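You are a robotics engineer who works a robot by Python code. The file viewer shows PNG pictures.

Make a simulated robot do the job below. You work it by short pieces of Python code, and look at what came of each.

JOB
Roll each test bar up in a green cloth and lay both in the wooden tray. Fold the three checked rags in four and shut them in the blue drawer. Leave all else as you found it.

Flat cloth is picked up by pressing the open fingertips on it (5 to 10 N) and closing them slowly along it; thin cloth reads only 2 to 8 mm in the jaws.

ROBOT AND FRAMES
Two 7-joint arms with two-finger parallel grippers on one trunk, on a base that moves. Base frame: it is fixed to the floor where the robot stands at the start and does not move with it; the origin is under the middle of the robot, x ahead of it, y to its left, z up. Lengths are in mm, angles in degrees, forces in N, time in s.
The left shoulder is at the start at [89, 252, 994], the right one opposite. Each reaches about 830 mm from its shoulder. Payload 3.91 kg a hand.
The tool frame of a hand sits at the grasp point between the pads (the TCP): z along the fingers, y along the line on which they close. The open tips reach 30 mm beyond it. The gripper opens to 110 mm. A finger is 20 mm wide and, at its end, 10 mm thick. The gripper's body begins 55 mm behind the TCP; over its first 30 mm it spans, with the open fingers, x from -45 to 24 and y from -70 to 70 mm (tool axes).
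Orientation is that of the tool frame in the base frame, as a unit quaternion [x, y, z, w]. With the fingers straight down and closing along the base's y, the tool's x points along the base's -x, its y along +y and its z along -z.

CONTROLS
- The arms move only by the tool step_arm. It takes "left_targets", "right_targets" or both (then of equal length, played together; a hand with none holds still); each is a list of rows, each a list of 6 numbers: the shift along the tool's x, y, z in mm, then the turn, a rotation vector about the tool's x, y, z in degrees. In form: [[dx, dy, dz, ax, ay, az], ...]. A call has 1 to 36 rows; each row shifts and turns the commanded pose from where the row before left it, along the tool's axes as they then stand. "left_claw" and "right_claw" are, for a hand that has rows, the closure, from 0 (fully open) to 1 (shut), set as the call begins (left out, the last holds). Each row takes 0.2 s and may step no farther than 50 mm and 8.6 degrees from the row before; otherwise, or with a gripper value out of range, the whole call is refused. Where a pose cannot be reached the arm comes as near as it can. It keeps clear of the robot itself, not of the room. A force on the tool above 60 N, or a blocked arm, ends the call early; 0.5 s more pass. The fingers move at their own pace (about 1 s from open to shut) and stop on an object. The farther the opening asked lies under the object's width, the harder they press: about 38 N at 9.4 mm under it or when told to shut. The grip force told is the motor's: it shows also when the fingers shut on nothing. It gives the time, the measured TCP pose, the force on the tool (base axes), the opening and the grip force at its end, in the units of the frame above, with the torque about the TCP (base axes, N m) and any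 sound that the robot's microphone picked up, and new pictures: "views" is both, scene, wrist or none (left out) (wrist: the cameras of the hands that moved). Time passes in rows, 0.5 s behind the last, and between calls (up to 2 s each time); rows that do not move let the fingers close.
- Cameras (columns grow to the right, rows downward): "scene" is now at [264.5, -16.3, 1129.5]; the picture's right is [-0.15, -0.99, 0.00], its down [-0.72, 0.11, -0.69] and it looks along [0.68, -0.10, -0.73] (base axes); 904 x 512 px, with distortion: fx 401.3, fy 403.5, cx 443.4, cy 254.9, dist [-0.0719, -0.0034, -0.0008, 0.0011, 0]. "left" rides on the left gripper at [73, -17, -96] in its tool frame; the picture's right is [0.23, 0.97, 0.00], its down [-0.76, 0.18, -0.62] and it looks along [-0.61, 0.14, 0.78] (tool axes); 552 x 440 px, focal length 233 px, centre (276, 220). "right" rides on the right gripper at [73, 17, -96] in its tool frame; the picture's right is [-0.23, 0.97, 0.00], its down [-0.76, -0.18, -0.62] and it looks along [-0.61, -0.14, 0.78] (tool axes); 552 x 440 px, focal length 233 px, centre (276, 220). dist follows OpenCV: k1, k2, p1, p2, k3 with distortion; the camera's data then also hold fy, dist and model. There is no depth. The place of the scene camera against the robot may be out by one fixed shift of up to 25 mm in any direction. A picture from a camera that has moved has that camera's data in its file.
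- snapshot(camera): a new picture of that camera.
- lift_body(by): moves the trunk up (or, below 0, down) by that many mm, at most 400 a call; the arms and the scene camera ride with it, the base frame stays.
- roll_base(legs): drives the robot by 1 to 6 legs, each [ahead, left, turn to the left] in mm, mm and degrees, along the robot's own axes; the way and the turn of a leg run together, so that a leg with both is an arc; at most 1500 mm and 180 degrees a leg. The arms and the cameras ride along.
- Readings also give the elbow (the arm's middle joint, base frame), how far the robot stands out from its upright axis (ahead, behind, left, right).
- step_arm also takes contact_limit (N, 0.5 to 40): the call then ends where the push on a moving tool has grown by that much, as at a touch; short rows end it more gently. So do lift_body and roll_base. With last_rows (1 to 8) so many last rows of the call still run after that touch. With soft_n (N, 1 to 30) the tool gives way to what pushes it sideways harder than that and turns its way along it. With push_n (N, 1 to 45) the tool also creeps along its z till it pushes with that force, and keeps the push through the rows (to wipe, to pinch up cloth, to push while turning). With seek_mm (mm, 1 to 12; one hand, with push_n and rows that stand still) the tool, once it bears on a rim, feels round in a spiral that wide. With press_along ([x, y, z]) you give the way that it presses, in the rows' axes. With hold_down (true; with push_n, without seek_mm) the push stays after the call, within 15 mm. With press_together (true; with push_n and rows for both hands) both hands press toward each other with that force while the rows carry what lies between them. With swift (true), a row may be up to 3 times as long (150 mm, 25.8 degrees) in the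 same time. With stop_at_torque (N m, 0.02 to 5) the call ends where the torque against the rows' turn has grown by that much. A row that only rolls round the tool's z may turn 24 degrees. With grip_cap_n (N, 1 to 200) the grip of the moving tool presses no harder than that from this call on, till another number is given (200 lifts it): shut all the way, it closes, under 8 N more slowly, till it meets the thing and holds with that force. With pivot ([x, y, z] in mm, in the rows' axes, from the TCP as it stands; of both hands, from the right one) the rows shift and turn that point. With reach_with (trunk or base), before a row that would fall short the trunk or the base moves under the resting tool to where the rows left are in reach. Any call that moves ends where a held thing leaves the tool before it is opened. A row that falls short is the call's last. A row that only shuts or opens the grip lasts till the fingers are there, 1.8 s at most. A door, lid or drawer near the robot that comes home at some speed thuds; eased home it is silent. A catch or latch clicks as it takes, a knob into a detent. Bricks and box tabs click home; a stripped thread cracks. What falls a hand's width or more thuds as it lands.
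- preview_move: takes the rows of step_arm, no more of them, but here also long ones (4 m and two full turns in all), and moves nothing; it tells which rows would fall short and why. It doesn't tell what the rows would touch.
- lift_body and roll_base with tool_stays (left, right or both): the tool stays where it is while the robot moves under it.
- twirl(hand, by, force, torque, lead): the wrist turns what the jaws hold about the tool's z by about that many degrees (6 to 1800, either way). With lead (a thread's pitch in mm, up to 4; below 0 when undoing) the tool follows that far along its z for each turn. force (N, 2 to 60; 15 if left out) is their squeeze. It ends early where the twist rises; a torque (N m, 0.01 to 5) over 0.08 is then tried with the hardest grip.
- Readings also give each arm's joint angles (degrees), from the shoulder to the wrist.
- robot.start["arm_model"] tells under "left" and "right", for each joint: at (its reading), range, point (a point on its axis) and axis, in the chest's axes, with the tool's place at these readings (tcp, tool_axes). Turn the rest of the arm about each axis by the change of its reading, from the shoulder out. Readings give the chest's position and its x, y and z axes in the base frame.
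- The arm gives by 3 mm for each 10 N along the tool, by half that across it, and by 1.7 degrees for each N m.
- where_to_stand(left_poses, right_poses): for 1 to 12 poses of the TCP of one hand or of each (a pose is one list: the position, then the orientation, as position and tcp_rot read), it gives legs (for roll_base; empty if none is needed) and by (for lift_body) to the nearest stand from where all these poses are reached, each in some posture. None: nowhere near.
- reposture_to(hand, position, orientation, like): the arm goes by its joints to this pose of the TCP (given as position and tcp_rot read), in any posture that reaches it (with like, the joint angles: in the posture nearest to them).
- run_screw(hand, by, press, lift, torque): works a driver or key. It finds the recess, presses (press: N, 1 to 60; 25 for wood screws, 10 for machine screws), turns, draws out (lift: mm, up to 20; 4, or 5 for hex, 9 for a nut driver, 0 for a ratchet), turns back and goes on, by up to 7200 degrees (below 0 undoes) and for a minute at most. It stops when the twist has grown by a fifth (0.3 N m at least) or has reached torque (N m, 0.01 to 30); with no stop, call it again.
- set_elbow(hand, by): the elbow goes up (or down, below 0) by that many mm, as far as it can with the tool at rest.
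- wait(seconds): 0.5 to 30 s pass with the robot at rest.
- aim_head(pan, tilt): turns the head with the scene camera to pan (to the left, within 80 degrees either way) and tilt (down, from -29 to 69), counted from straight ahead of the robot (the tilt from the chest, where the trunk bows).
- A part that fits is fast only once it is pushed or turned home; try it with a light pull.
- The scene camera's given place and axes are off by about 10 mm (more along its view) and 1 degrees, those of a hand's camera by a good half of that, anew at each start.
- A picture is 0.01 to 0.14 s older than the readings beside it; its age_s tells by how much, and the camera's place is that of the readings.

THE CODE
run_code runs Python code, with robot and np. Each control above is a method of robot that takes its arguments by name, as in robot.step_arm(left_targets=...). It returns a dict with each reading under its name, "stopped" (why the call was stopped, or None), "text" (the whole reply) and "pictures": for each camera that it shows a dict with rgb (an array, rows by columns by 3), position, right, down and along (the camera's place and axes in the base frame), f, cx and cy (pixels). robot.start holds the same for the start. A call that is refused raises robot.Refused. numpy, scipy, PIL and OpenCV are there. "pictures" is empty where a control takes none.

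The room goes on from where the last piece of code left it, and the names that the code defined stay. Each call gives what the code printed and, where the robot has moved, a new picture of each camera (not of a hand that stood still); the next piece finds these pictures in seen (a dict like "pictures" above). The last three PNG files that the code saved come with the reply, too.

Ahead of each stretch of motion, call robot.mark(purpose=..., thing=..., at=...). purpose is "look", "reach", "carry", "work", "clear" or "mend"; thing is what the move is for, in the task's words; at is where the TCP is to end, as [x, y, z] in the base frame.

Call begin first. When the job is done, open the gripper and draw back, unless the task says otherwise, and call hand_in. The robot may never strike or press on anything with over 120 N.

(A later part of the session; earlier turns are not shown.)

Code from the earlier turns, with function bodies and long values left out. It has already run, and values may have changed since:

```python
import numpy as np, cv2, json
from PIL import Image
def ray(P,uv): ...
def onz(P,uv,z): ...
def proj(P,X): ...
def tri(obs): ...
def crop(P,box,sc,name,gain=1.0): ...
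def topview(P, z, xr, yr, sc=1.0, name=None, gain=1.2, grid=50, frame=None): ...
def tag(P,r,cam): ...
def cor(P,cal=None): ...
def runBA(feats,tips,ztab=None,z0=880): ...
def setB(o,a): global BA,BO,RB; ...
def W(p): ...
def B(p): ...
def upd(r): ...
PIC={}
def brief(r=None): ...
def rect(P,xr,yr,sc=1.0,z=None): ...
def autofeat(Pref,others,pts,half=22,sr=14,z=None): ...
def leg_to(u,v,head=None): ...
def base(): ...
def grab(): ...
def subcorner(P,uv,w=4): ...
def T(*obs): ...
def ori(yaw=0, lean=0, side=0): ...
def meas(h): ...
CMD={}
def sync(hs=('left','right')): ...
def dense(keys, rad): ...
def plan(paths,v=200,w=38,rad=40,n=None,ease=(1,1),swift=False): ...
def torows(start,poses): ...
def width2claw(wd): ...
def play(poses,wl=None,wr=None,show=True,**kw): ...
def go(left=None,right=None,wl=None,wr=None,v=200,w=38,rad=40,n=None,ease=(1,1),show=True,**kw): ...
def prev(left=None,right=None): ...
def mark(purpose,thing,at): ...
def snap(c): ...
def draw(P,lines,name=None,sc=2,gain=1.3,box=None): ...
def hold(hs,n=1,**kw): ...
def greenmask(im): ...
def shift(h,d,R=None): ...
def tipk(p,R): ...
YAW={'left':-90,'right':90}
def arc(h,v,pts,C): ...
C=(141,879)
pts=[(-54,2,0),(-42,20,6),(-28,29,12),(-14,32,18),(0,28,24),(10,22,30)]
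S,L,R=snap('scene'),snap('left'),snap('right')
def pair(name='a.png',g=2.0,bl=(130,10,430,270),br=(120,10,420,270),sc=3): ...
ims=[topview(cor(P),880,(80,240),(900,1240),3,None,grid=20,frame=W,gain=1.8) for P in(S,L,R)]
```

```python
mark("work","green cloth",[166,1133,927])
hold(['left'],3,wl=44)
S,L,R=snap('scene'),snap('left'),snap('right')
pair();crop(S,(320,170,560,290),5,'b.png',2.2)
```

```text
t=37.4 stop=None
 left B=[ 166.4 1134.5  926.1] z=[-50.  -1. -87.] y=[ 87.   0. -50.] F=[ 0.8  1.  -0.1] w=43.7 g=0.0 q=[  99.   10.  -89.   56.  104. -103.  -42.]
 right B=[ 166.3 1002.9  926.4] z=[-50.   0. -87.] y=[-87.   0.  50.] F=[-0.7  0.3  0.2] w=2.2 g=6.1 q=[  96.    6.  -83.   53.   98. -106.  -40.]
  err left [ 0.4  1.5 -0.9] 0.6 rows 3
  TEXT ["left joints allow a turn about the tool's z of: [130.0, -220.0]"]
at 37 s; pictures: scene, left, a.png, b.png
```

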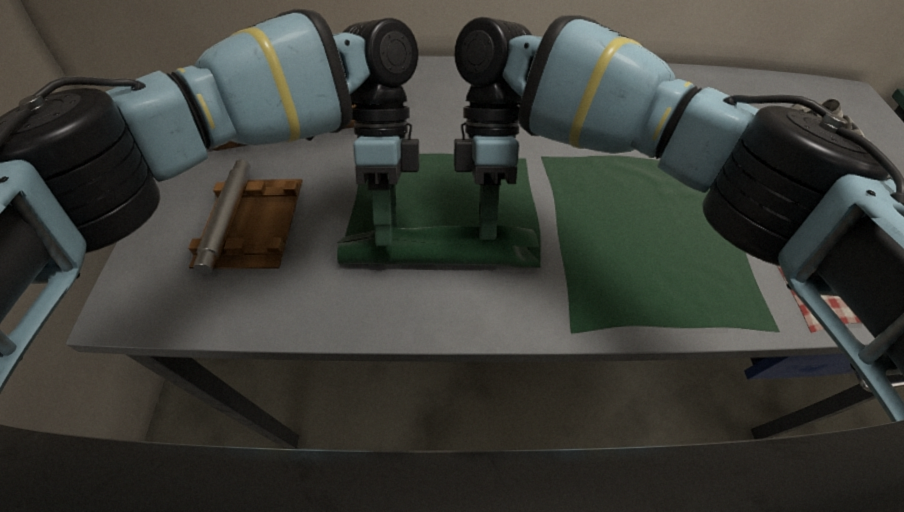

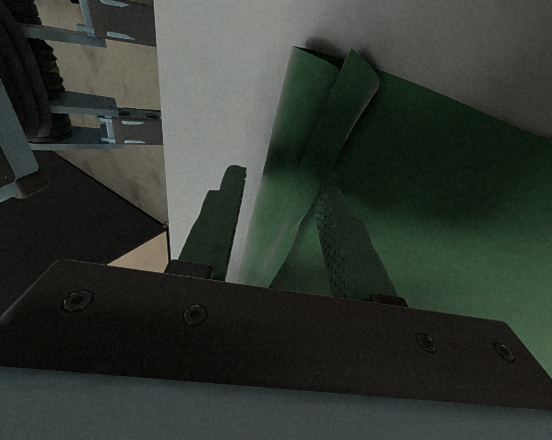

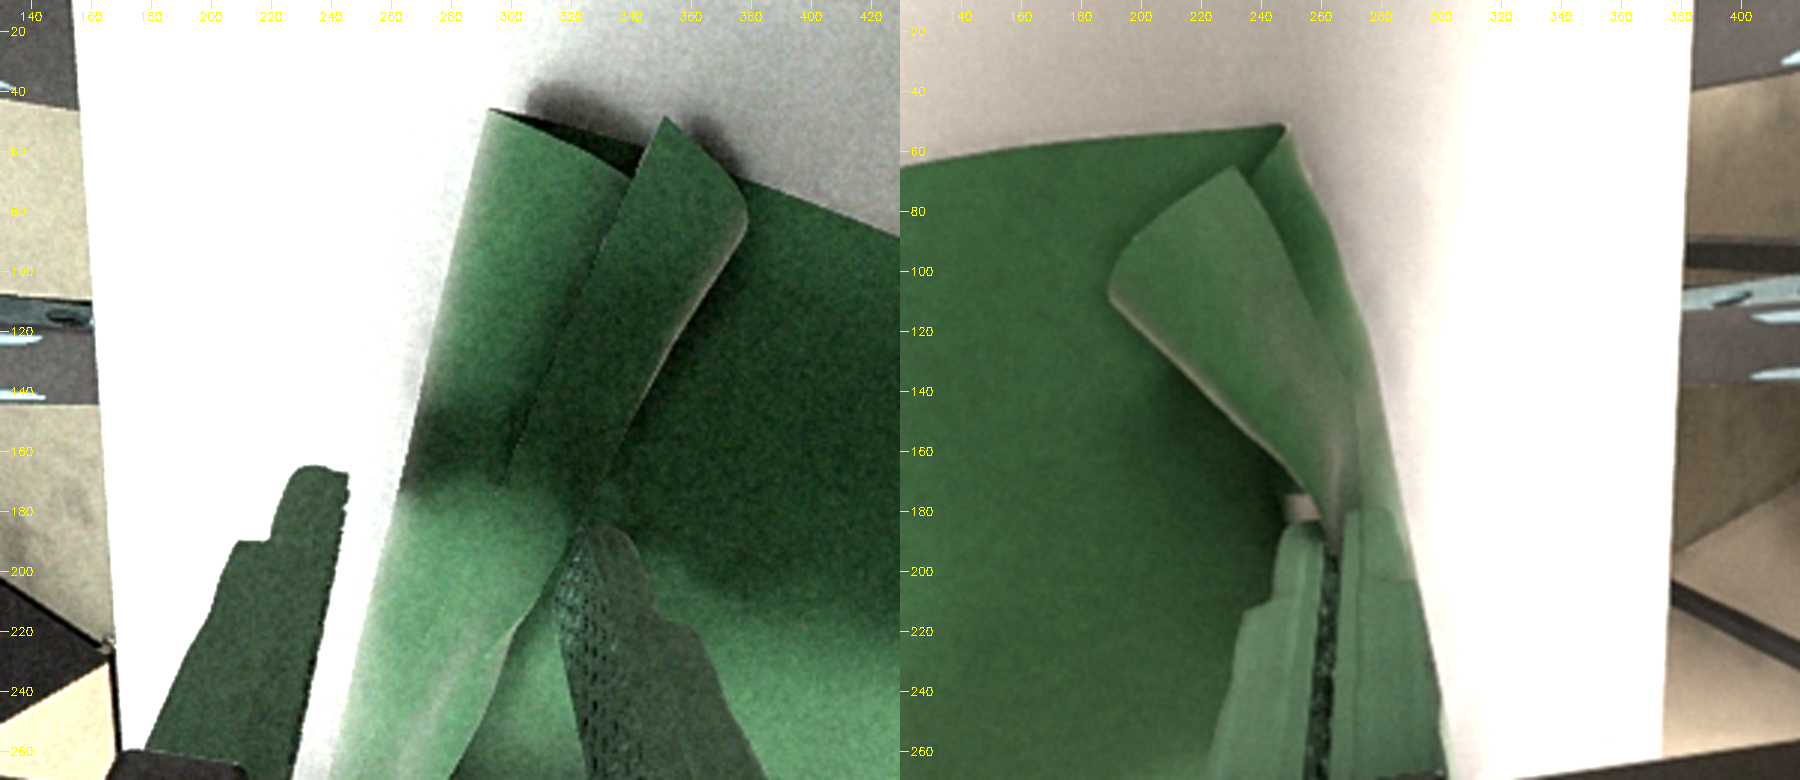

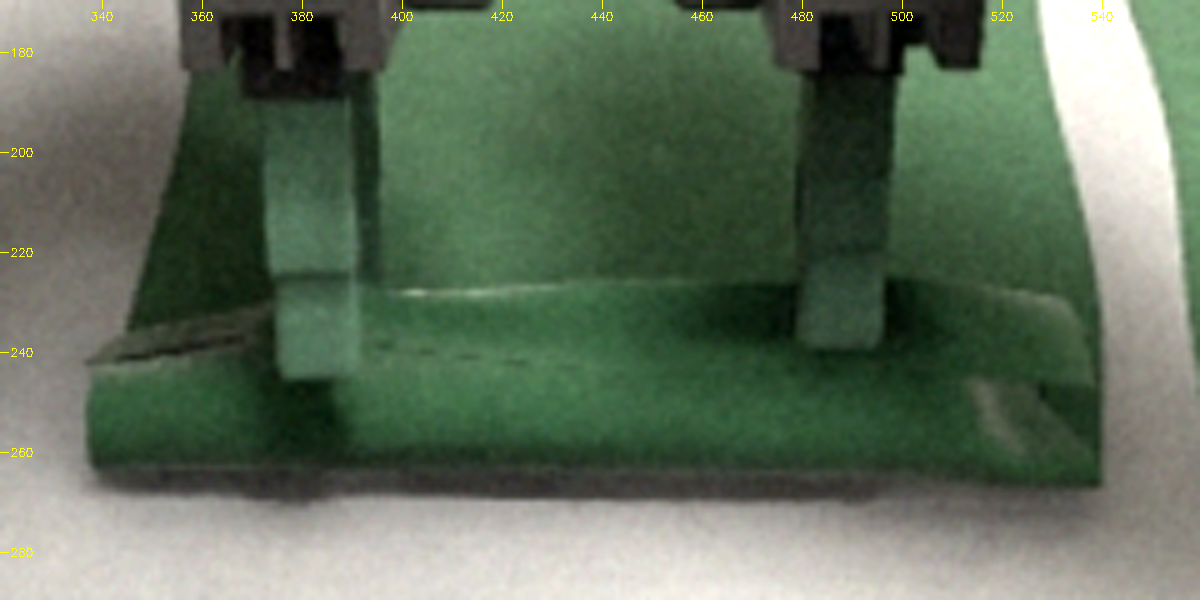

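```python
hold(['right'],2,wr=36,show=False)
mark("work","roll the test bar up in the green cloth",[106,1131,936])
pts=[(16,40,22),(-10,42,8),(-35,28,0)]
go(left=arc('left',1131,pts,C),right=arc('right',1007,pts,C),v=100,w=35,rad=15)
S,L,R=snap('scene'),snap('left'),snap('right')
pair(bl=(180,10,500,270),br=(50,10,370,270))
```

```text
TEXT ["right joints allow a turn about the tool's z of: [210.0, -130.0]"]
t=40.2 stop=None
 left B=[ 106.2 1132.1  936.4] z=[   0.   -1. -100.] y=[100.   1.   0.] F=[-0.3  0.3  0. ] w=43.7 g=0.0 q=[103.  26. -93. 103.  82. -85. -12.]
 right B=[ 106.4 1006.1  936.7] z=[   0.   -0. -100.] y=[-100.    0.   -0.] F=[0.  0.  0.1] w=36.3 g=0.1 q=[ 97.  22. -87. 101.  78. -91. -11.]
  err left [ 0.2  1.1 -0.6] 0.6 rows 7
  err right [ 0.4 -0.9 -0.3] 0.3 rows 7
  TEXT ["left joints allow a turn about the tool's z of: [160.0, -190.0]", "right joints allow a turn about the tool's z of: [190.0, -160.0]"]
at 40 s; pictures: scene, right, left, a.png
```

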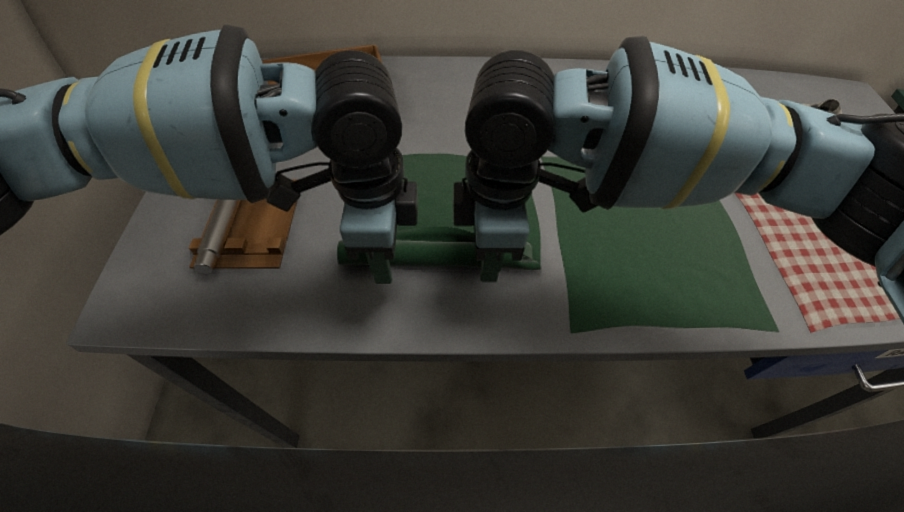

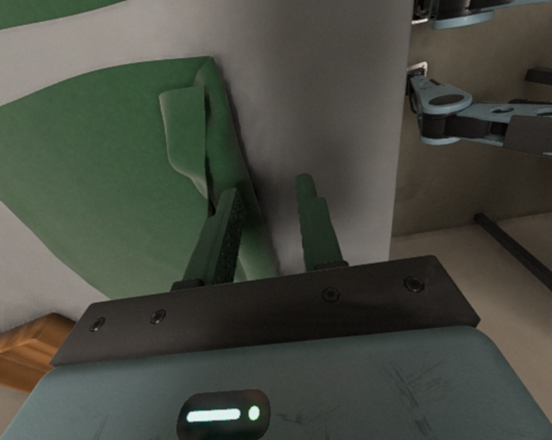

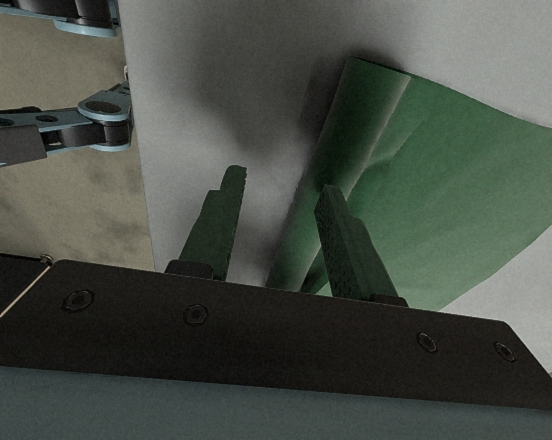

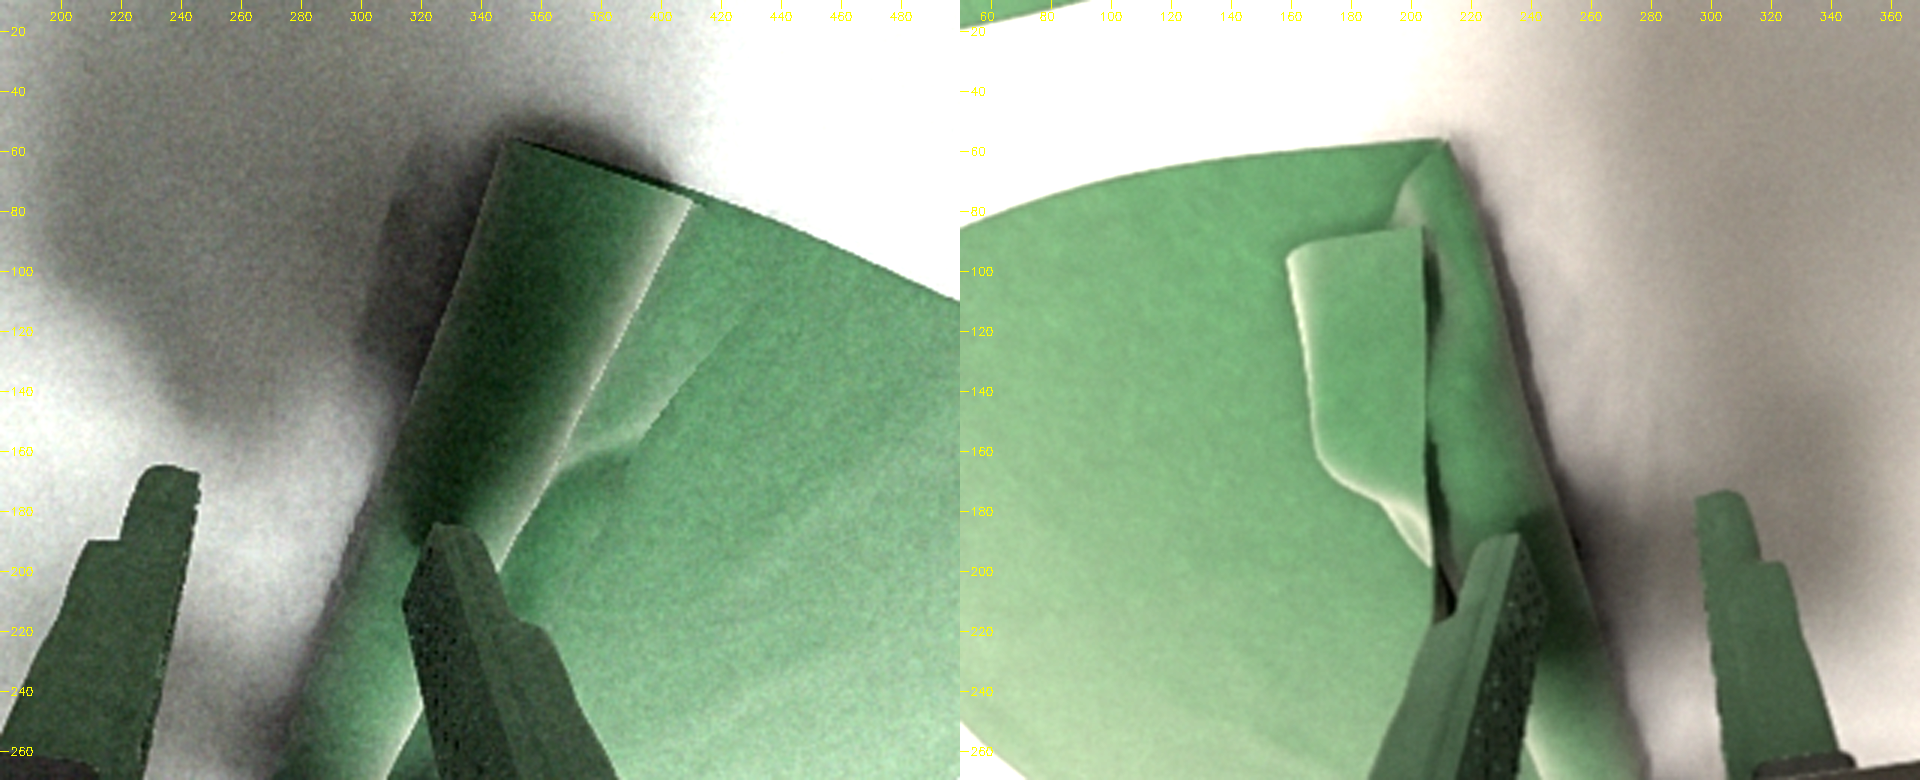

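```python
crop(S,(320,190,560,300),6,'a.png',2.4)
ims=[topview(cor(P),z,(90,230),(900,1240),3.5,None,grid=20,frame=W,gain=1.9) for P,z in((L,866),(R,888))]
Image.fromarray(np.vstack(ims)).save('b.png')
crop(R,(130,40,290,300),5,'c.png',1.6)
```

```text
at 40 s; pictures: a.png, b.png, c.png
```

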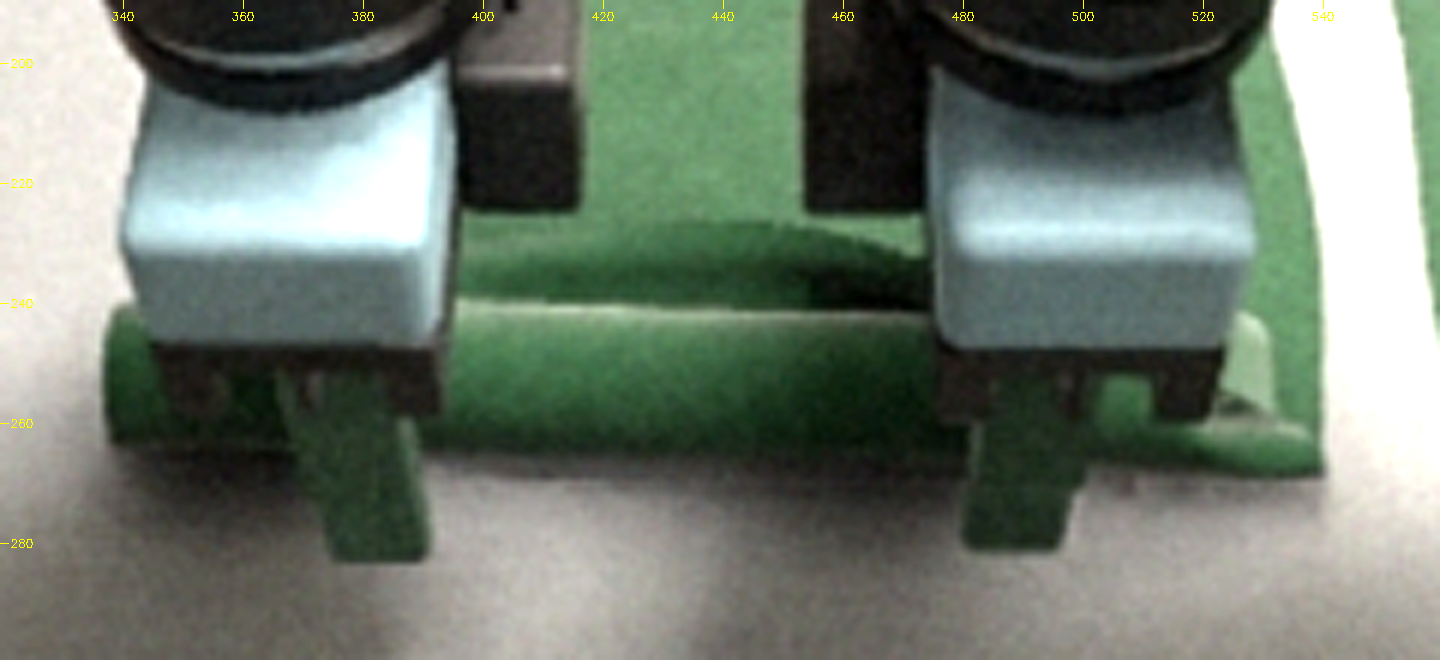

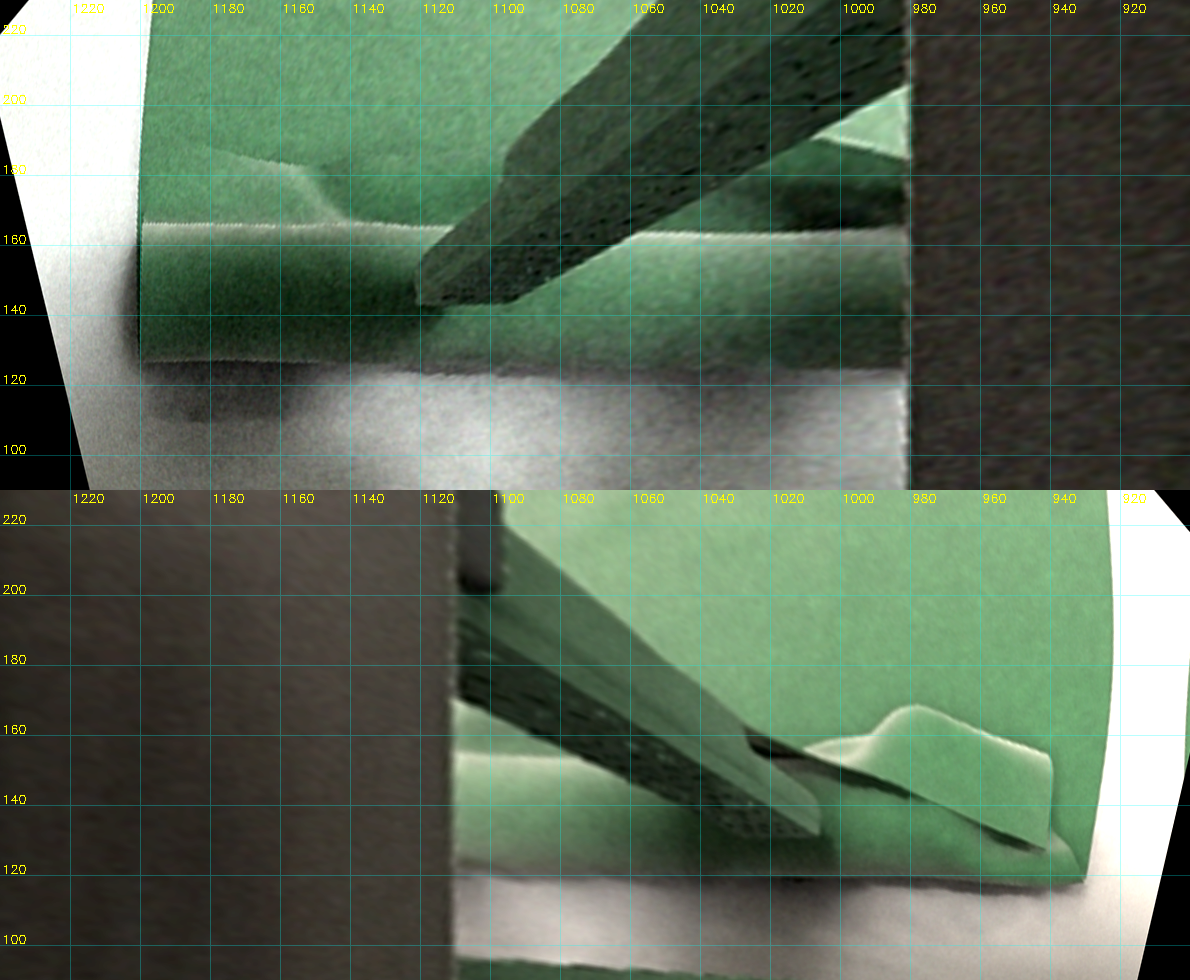

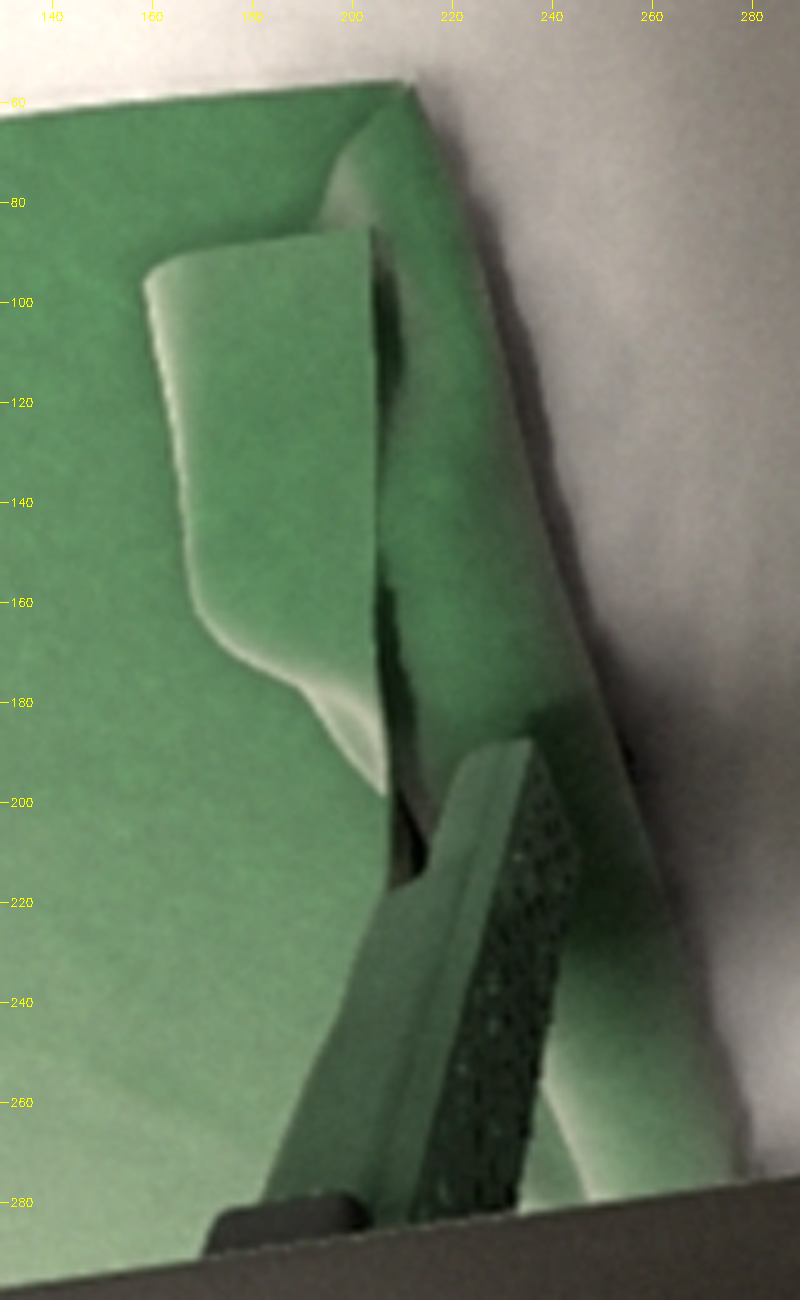

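```python
VV={'left':1131,'right':1007}
def both(f,**kw): return go(left=f('left'),right=f('right'),**kw)
both(lambda h:[([116,VV[h],933],ori(YAW[h])),([126,VV[h],928],ori(YAW[h]))],wl=12,wr=12,v=50,grip_cap_n=200)
hold(['left','right'],4,push_n=5)
S,L,R=snap('scene'),snap('left'),snap('right')
pair(bl=(180,10,500,270),br=(50,10,370,270))
```

```text
t=41.3 stop=None
 left B=[ 126.6 1132.   927.3] z=[   0.    0. -100.] y=[100.   1.   0.] F=[-0.1  0.1  0. ] w=11.5 g=0.1 q=[102.  24. -94.  98.  82. -84. -15.]
 right B=[ 126.9 1006.2  927.6] z=[  -0.   -0. -100.] y=[-100.    0.    0.] F=[0.  0.  0.1] w=12.2 g=0.1 q=[ 97.  20. -87.  96.  78. -90. -14.]
  err left [ 0.6  1.  -0.7] 0.5 rows 4
  err right [ 0.9 -0.8 -0.4] 0.2 rows 4
  TEXT ["left joints allow a turn about the tool's z of: [150.0, -190.0]", "right joints allow a turn about the tool's z of: [200.0, -150.0]"]
t=42.3 stop=None
 left B=[ 126.9 1131.7  923.6] z=[   0.   -0. -100.] y=[100.   1.   0.] F=[-0.6  1.1  5.5] w=11.5 g=0.1 q=[102.  24. -94.  98.  81. -84. -16.]
 right B=[ 126.6 1006.5  922.5] z=[   0.   -0. -100.] y=[-100.    0.   -0.] F=[-0.3 -1.2  7.7] w=12.2 g=0.1 q=[ 96.  20. -88.  95.  77. -89. -15.]
  err left [0. 0. 0.] 0.0 rows 4
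  err right [0. 0. 0.] 0.0 rows 4
  TEXT ["left joints allow a turn about the tool's z of: [150.0, -190.0]", "right joints allow a turn about the tool's z of: [200.0, -150.0]"]
at 42 s; pictures: scene, right, left, a.png
```

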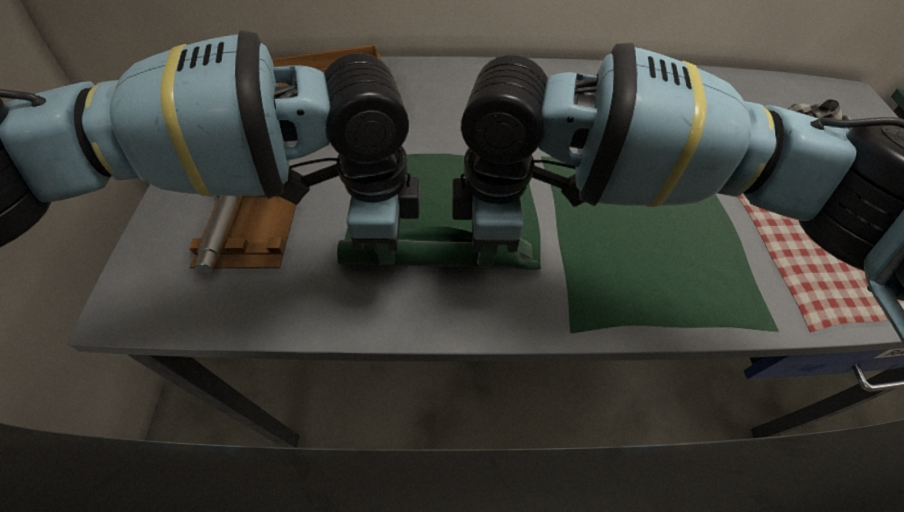

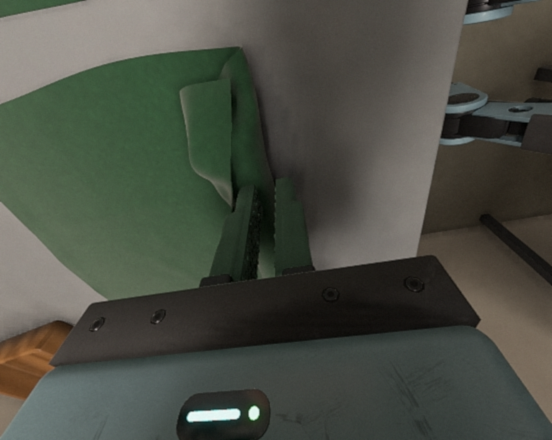

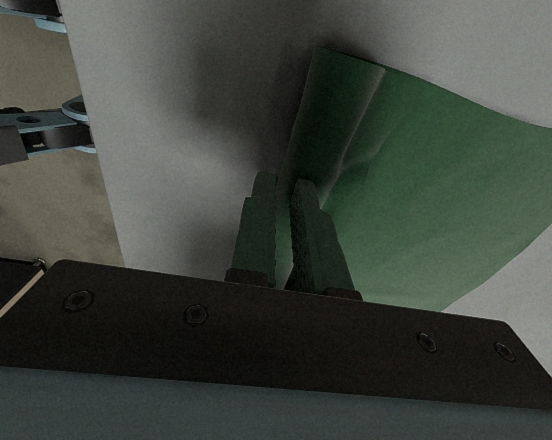

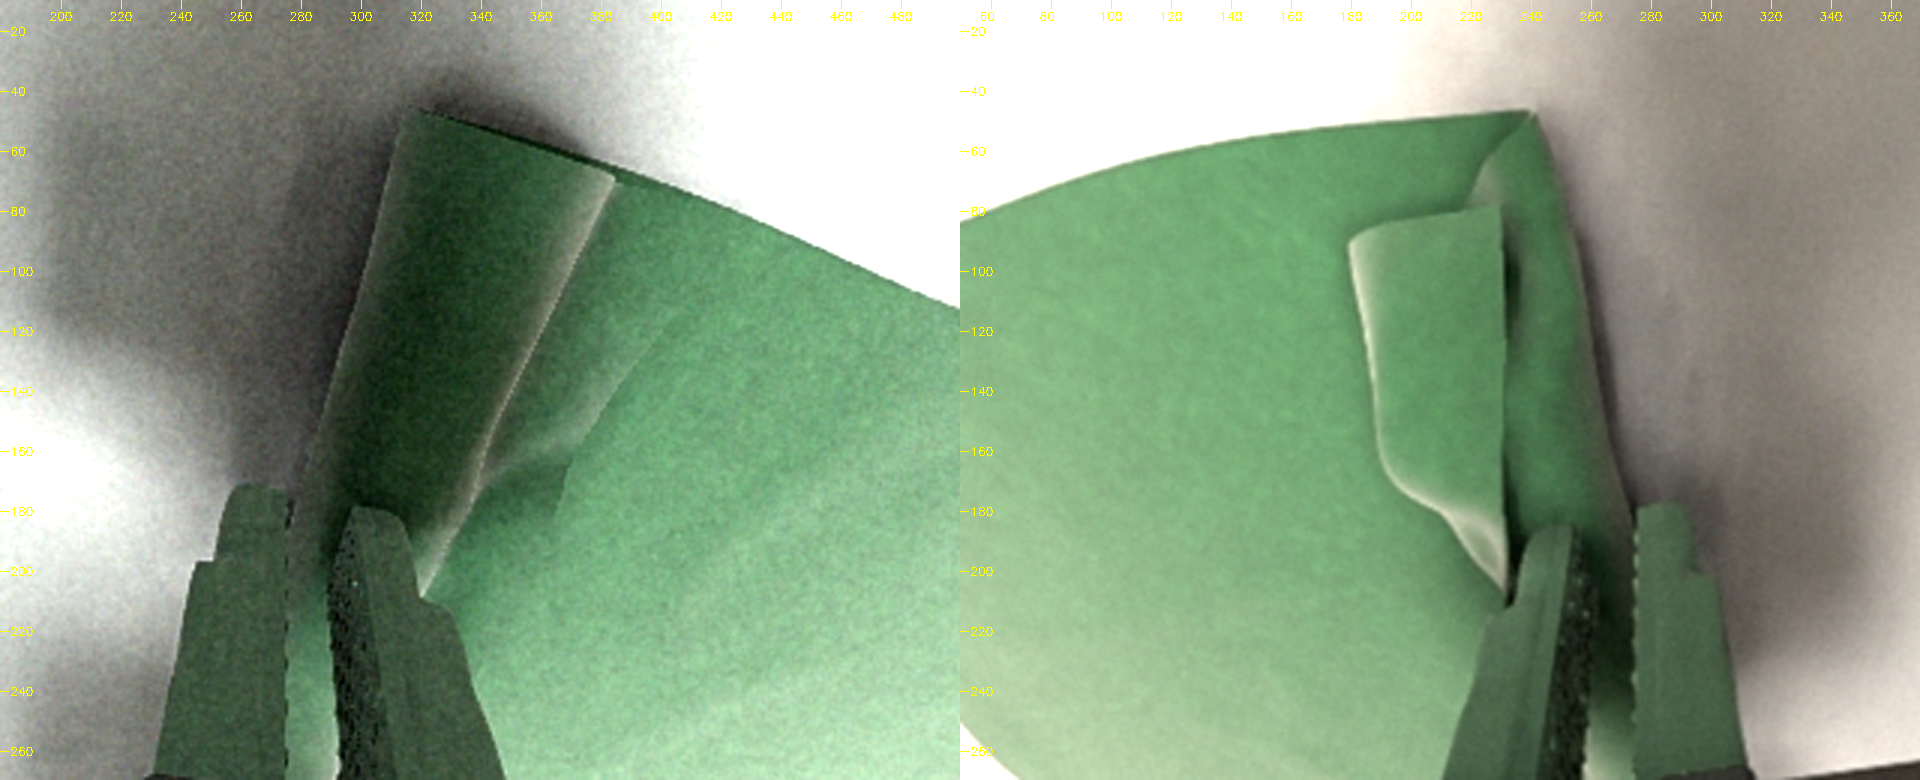

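```python
mark("work","roll the test bar up in the green cloth",[180,1131,923])
both(lambda h:[shift(h,[52,0,0])],v=40,push_n=6)
S,L,R=snap('scene'),snap('left'),snap('right')
pair(bl=(180,10,500,270),br=(50,10,370,270));crop(S,(320,170,560,290),5,'b.png',2.2)
```

```text
t=44.6 stop=None
 left B=[ 177.6 1131.5  923.6] z=[  -0.   -0. -100.] y=[100.   1.  -0.] F=[-0.8 -0.5  6.2] w=11.5 g=0.2 q=[101.  20. -92.  85.  83. -84. -25.]
 right B=[ 177.4 1006.6  922.4] z=[  -0.    0. -100.] y=[-100.    0.    0.] F=[-1.1 -0.6  6.1] w=12.2 g=0.0 q=[ 97.  16. -86.  82.  78. -88. -24.]
  err left [0. 0. 0.] 0.0 rows 9
  err right [0. 0. 0.] 0.0 rows 9
  TEXT ["left joints allow a turn about the tool's z of: [140.0, -200.0]", "right joints allow a turn about the tool's z of: [200.0, -140.0]"]
at 45 s; pictures: scene, right, left, a.png, b.png
```

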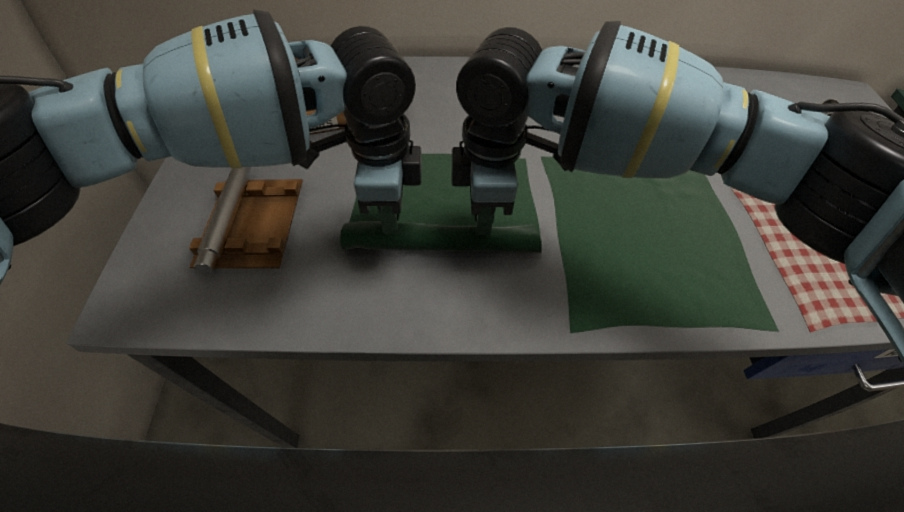

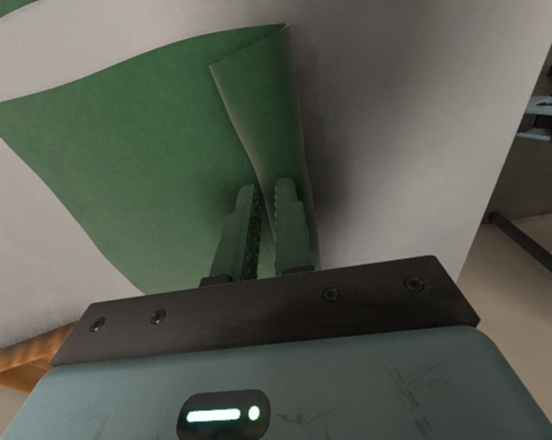

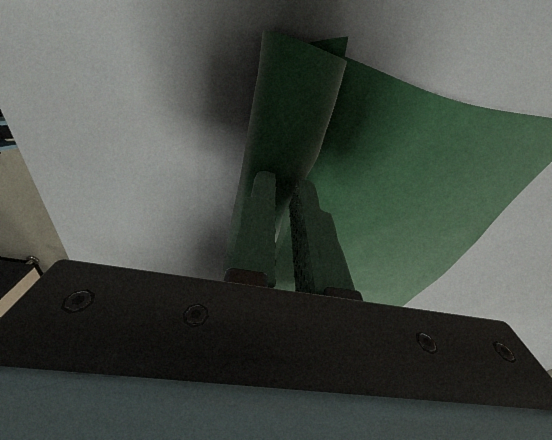

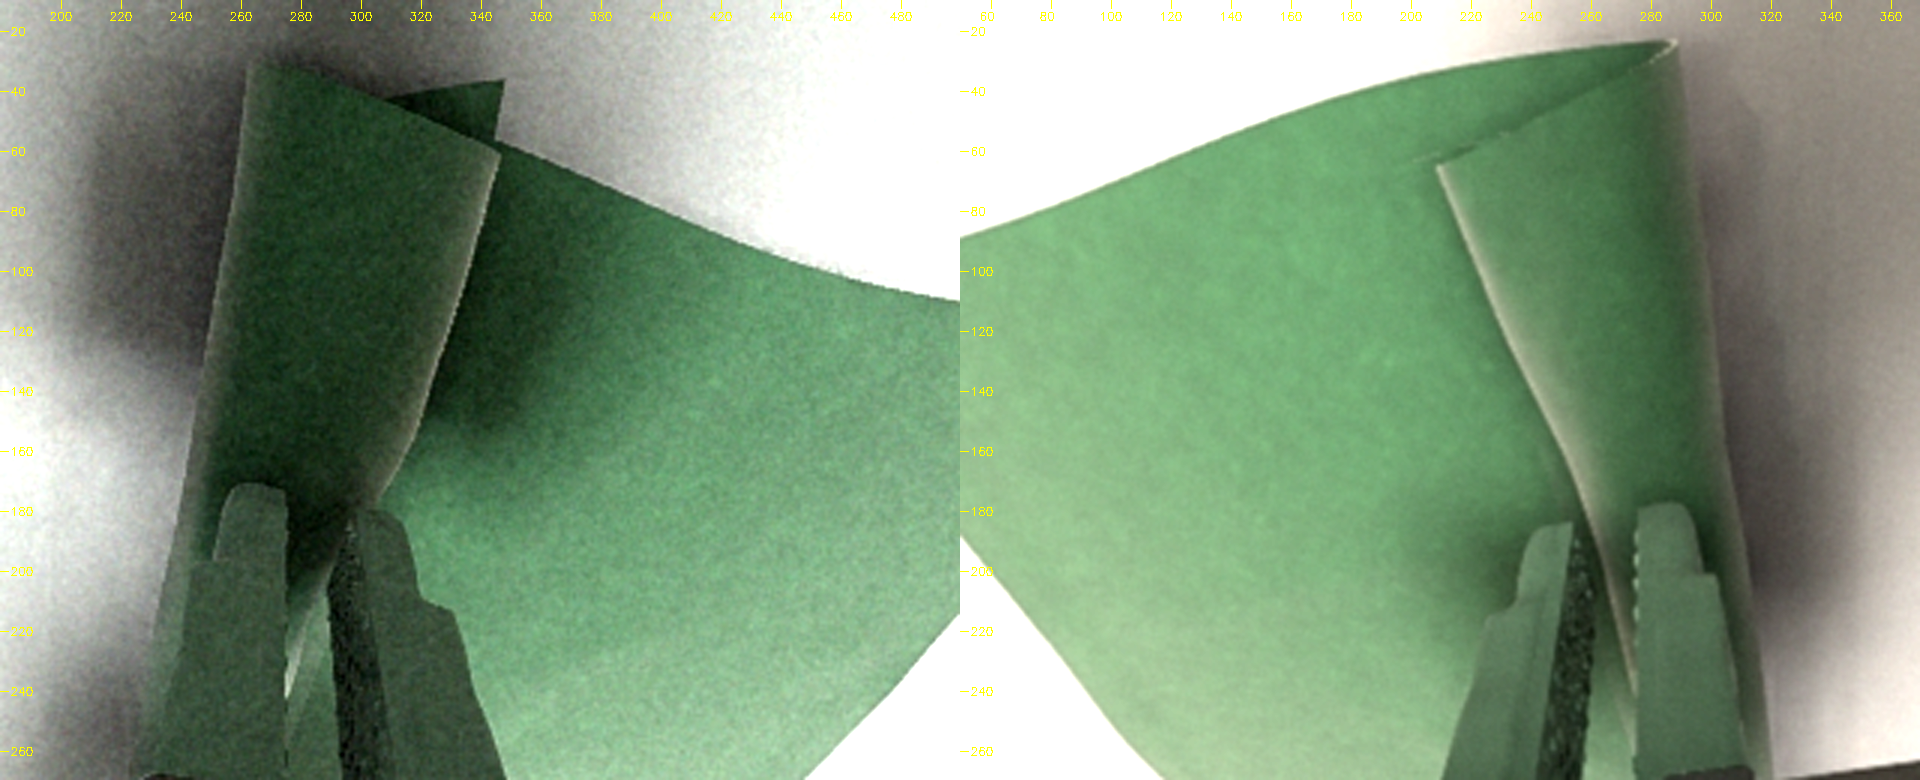

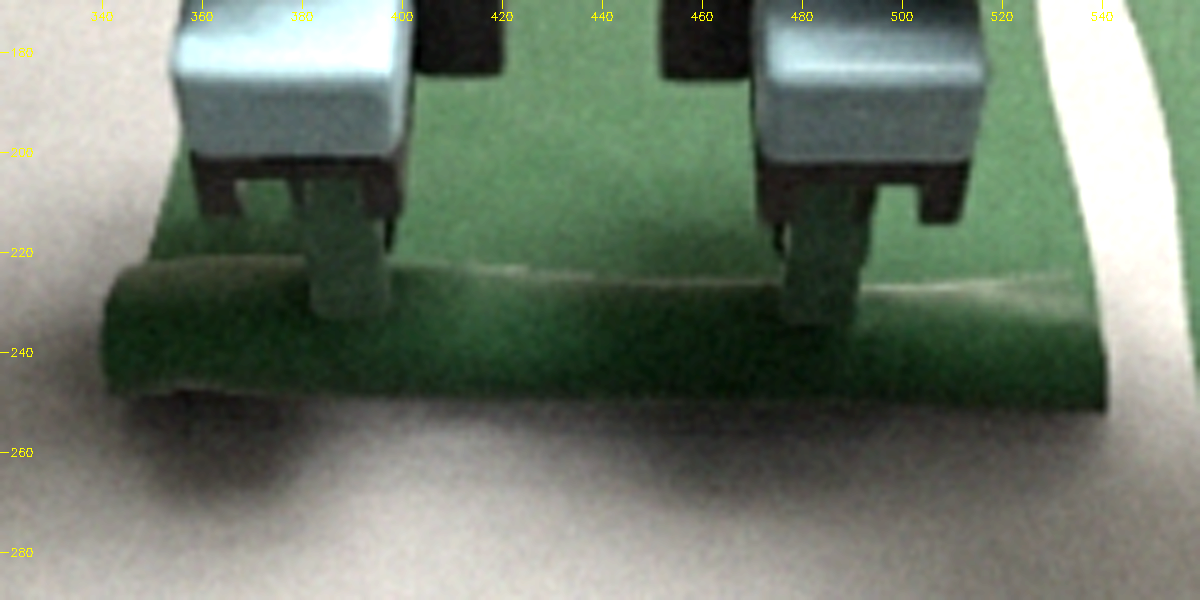

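```python
ZO={'left':1.1,'right':0}
mark("work","roll the test bar up in the green cloth",[148,1131,932])
both(lambda h:[shift(h,[12,0,0]),shift(h,[16,0,12]),([165,VV[h],937+ZO[h]],ori(YAW[h])),([147,VV[h],931+ZO[h]],ori(YAW[h]))],v=60,rad=6,wl=15,wr=15)
S,L,R=snap('scene'),snap('left'),snap('right')
def rollview(uc,vr=(900,1240),zc=879,name='a.png'):
    ims=[topview(cor(PIC[c]),zc,(uc-50,uc+60),vr,3.5,None,grid=20,frame=W,gain=2.0) for c in('scene','left','right')]
    Image.fromarray(np.vstack(ims)).save(name)
rollview(170)
```

```text
t=46.6 stop=None
 left B=[ 147.8 1131.2  928.9] z=[   0.   -0. -100.] y=[100.  -0.   0.] F=[-0.4  0.2 -0.1] w=14.4 g=0.0 q=[101.  23. -92.  93.  82. -85. -20.]
 right B=[ 147.9 1005.9  927.9] z=[   0.   -0. -100.] y=[-100.    0.   -0.] F=[-0.1 -0.1  0.2] w=15.2 g=0.0 q=[ 96.  19. -86.  91.  77. -90. -18.]
  err left [ 0.8  0.2 -3.2] 0.3 rows 8
  err right [ 0.9 -1.1 -3.1] 0.3 rows 8
  TEXT ["left joints allow a turn about the tool's z of: [150.0, -190.0]", "right joints allow a turn about the tool's z of: [200.0, -150.0]"]
at 47 s; pictures: scene, right, left, a.png
```

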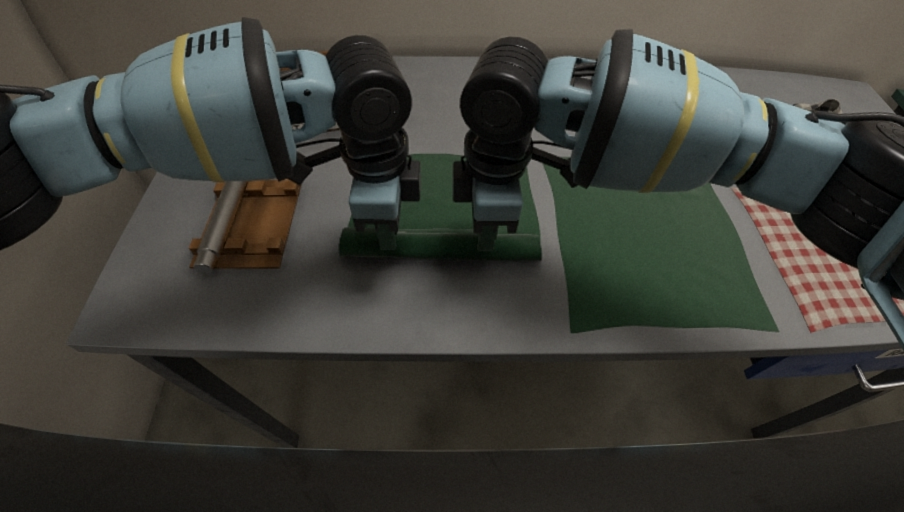

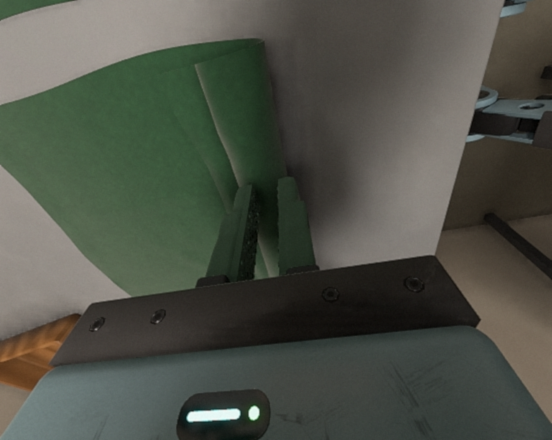

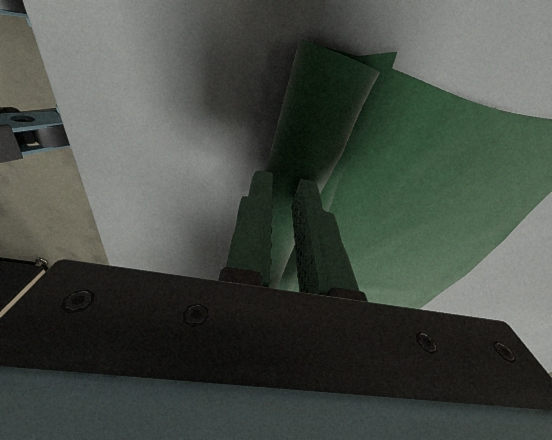

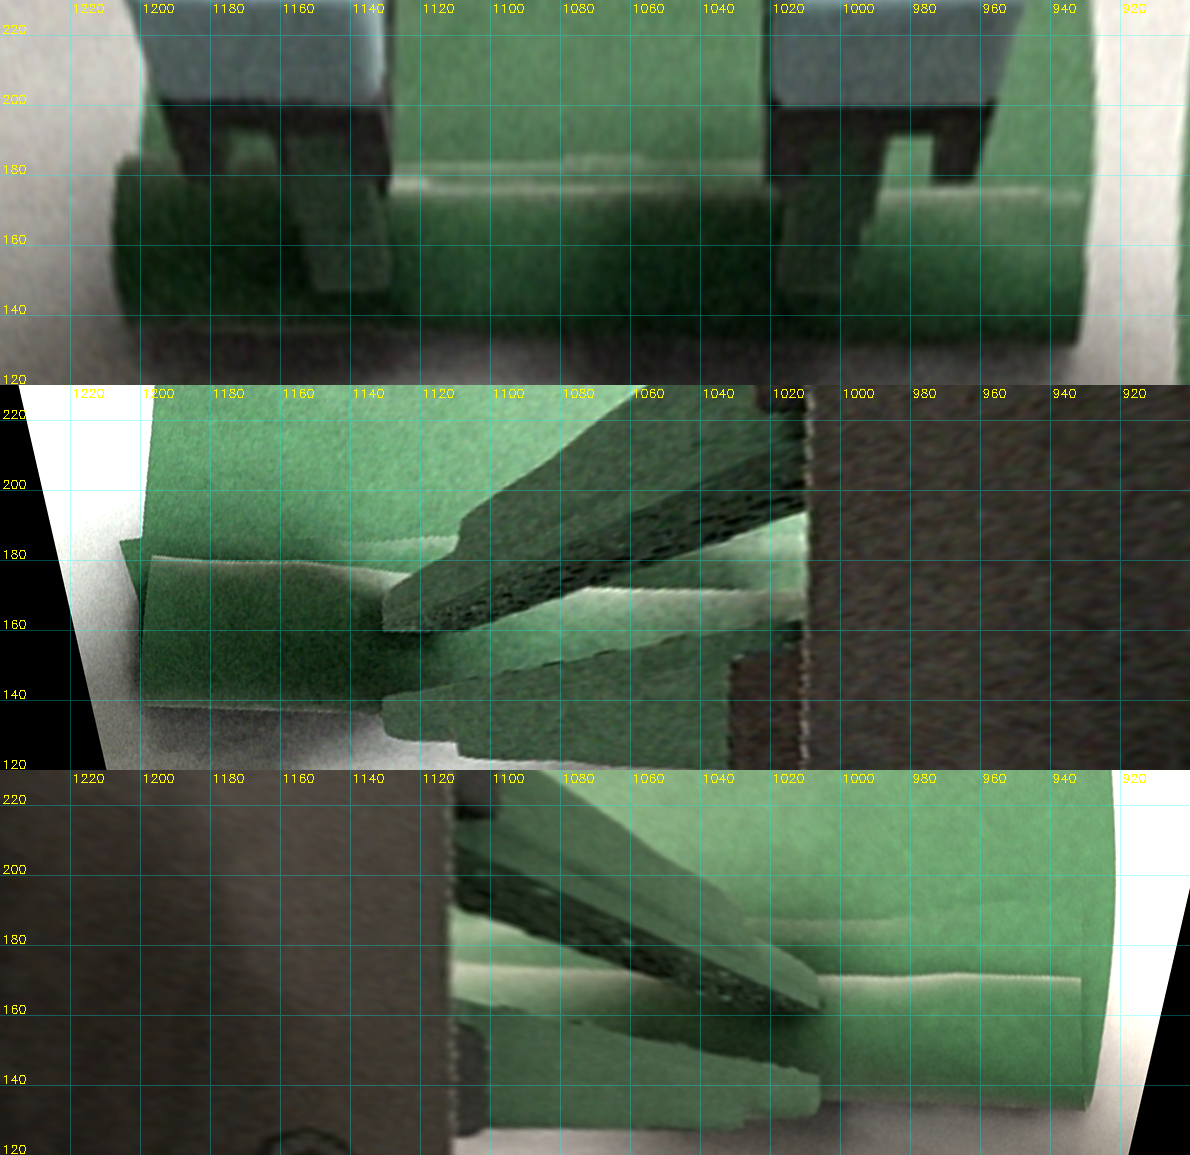

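```python
sync()
PER=48.
def gait(x,pre=2.6):
    x=x%PER
    d=np.interp(x,[0,30,33,39,45,48],[-15,15,17.5,0,-17.5,-15])
    z=np.interp(x,[0,30,33,36,42,45,48],[-pre,-pre,3,9,9,3,-pre])
    return d,z
ZTOP={'left':924.0,'right':922.9}
def walk(uc,dist,ph,step=3.,v=None,ztop=None,first_air=None,**kw):
    v=v or VV;ztop=ztop or ZTOP;n=int(round(dist/step));poses={}
    for h,o in(('left',0),('right',PER/2)):
        poses[h]=[]
        for i in range(1,n+1):
            d,z=gait(ph+o+i*step)
            poses[h].append((np.array([uc+i*step+d,v[h],ztop[h]+z]),ori(YAW[h])))
    r=play(poses,**kw);return uc+n*step,(ph+n*step)%PER
uc=153.;ph=15.
mark("work","roll the test bar up in the green cloth",[205,1131,923])
go(left=[([uc,VV['left'],ZTOP['left']+3],ori(-90)),([uc,VV['left'],ZTOP['left']-2.6],ori(-90))],right=[([uc-3,VV['right'],ZTOP['right']+7],ori(90)),([uc-3,VV['right'],ZTOP['right']+9],ori(90))],n=3,wl=11,wr=12)
uc,ph=walk(uc,36,ph)
S,L,R=snap('scene'),snap('left'),snap('right');print(uc,ph)
rollview(uc)
```

```text
t=47.5 stop=None
 left B=[ 153.3 1131.6  923.7] z=[   0.   -0. -100.] y=[100.  -0.   0.] F=[-0.3  0.5  4.2] w=10.7 g=0.0 q=[101.  22. -92.  91.  81. -85. -21.]
 right B=[ 149.5 1007.2  932.1] z=[   0.   -0. -100.] y=[-100.    0.   -0.] F=[-0.1 -0.3  0.2] w=12.2 g=0.0 q=[ 97.  19. -85.  90.  77. -90. -18.]
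  err left [0.3 0.6 2.3] 0.2 rows 3
  err right [-0.5  0.2  0.2] 0.3 rows 3
  TEXT ["left joints allow a turn about the tool's z of: [150.0, -190.0]", "right joints allow a turn about the tool's z of: [150.0, -150.0]"]
t=50.5 stop=None
 left B=[ 176.4 1131.   925. ] z=[   0.   -0. -100.] y=[100.  -0.   0.] F=[-0.3  1.   6.3] w=10.7 g=0.3 q=[101.  20. -92.  85.  82. -84. -25.]
 right B=[ 200.6 1007.4  923.2] z=[  -0.    1. -100.] y=[-100.   -1.    0.] F=[-0.1  0.2  6.3] w=12.2 g=0.1 q=[ 98.  14. -86.  76.  79. -88. -29.]
  err left [-0.6 -0.   3.6] 0.3 rows 12
  err right [-0.4  0.4  2.9] 0.6 rows 12
  TEXT ["left joints allow a turn about the tool's z of: [140.0, -200.0]", "right joints allow a turn about the tool's z of: [220.0, -140.0]"]
189.0 3.0
at 51 s; pictures: scene, right, left, a.png
```

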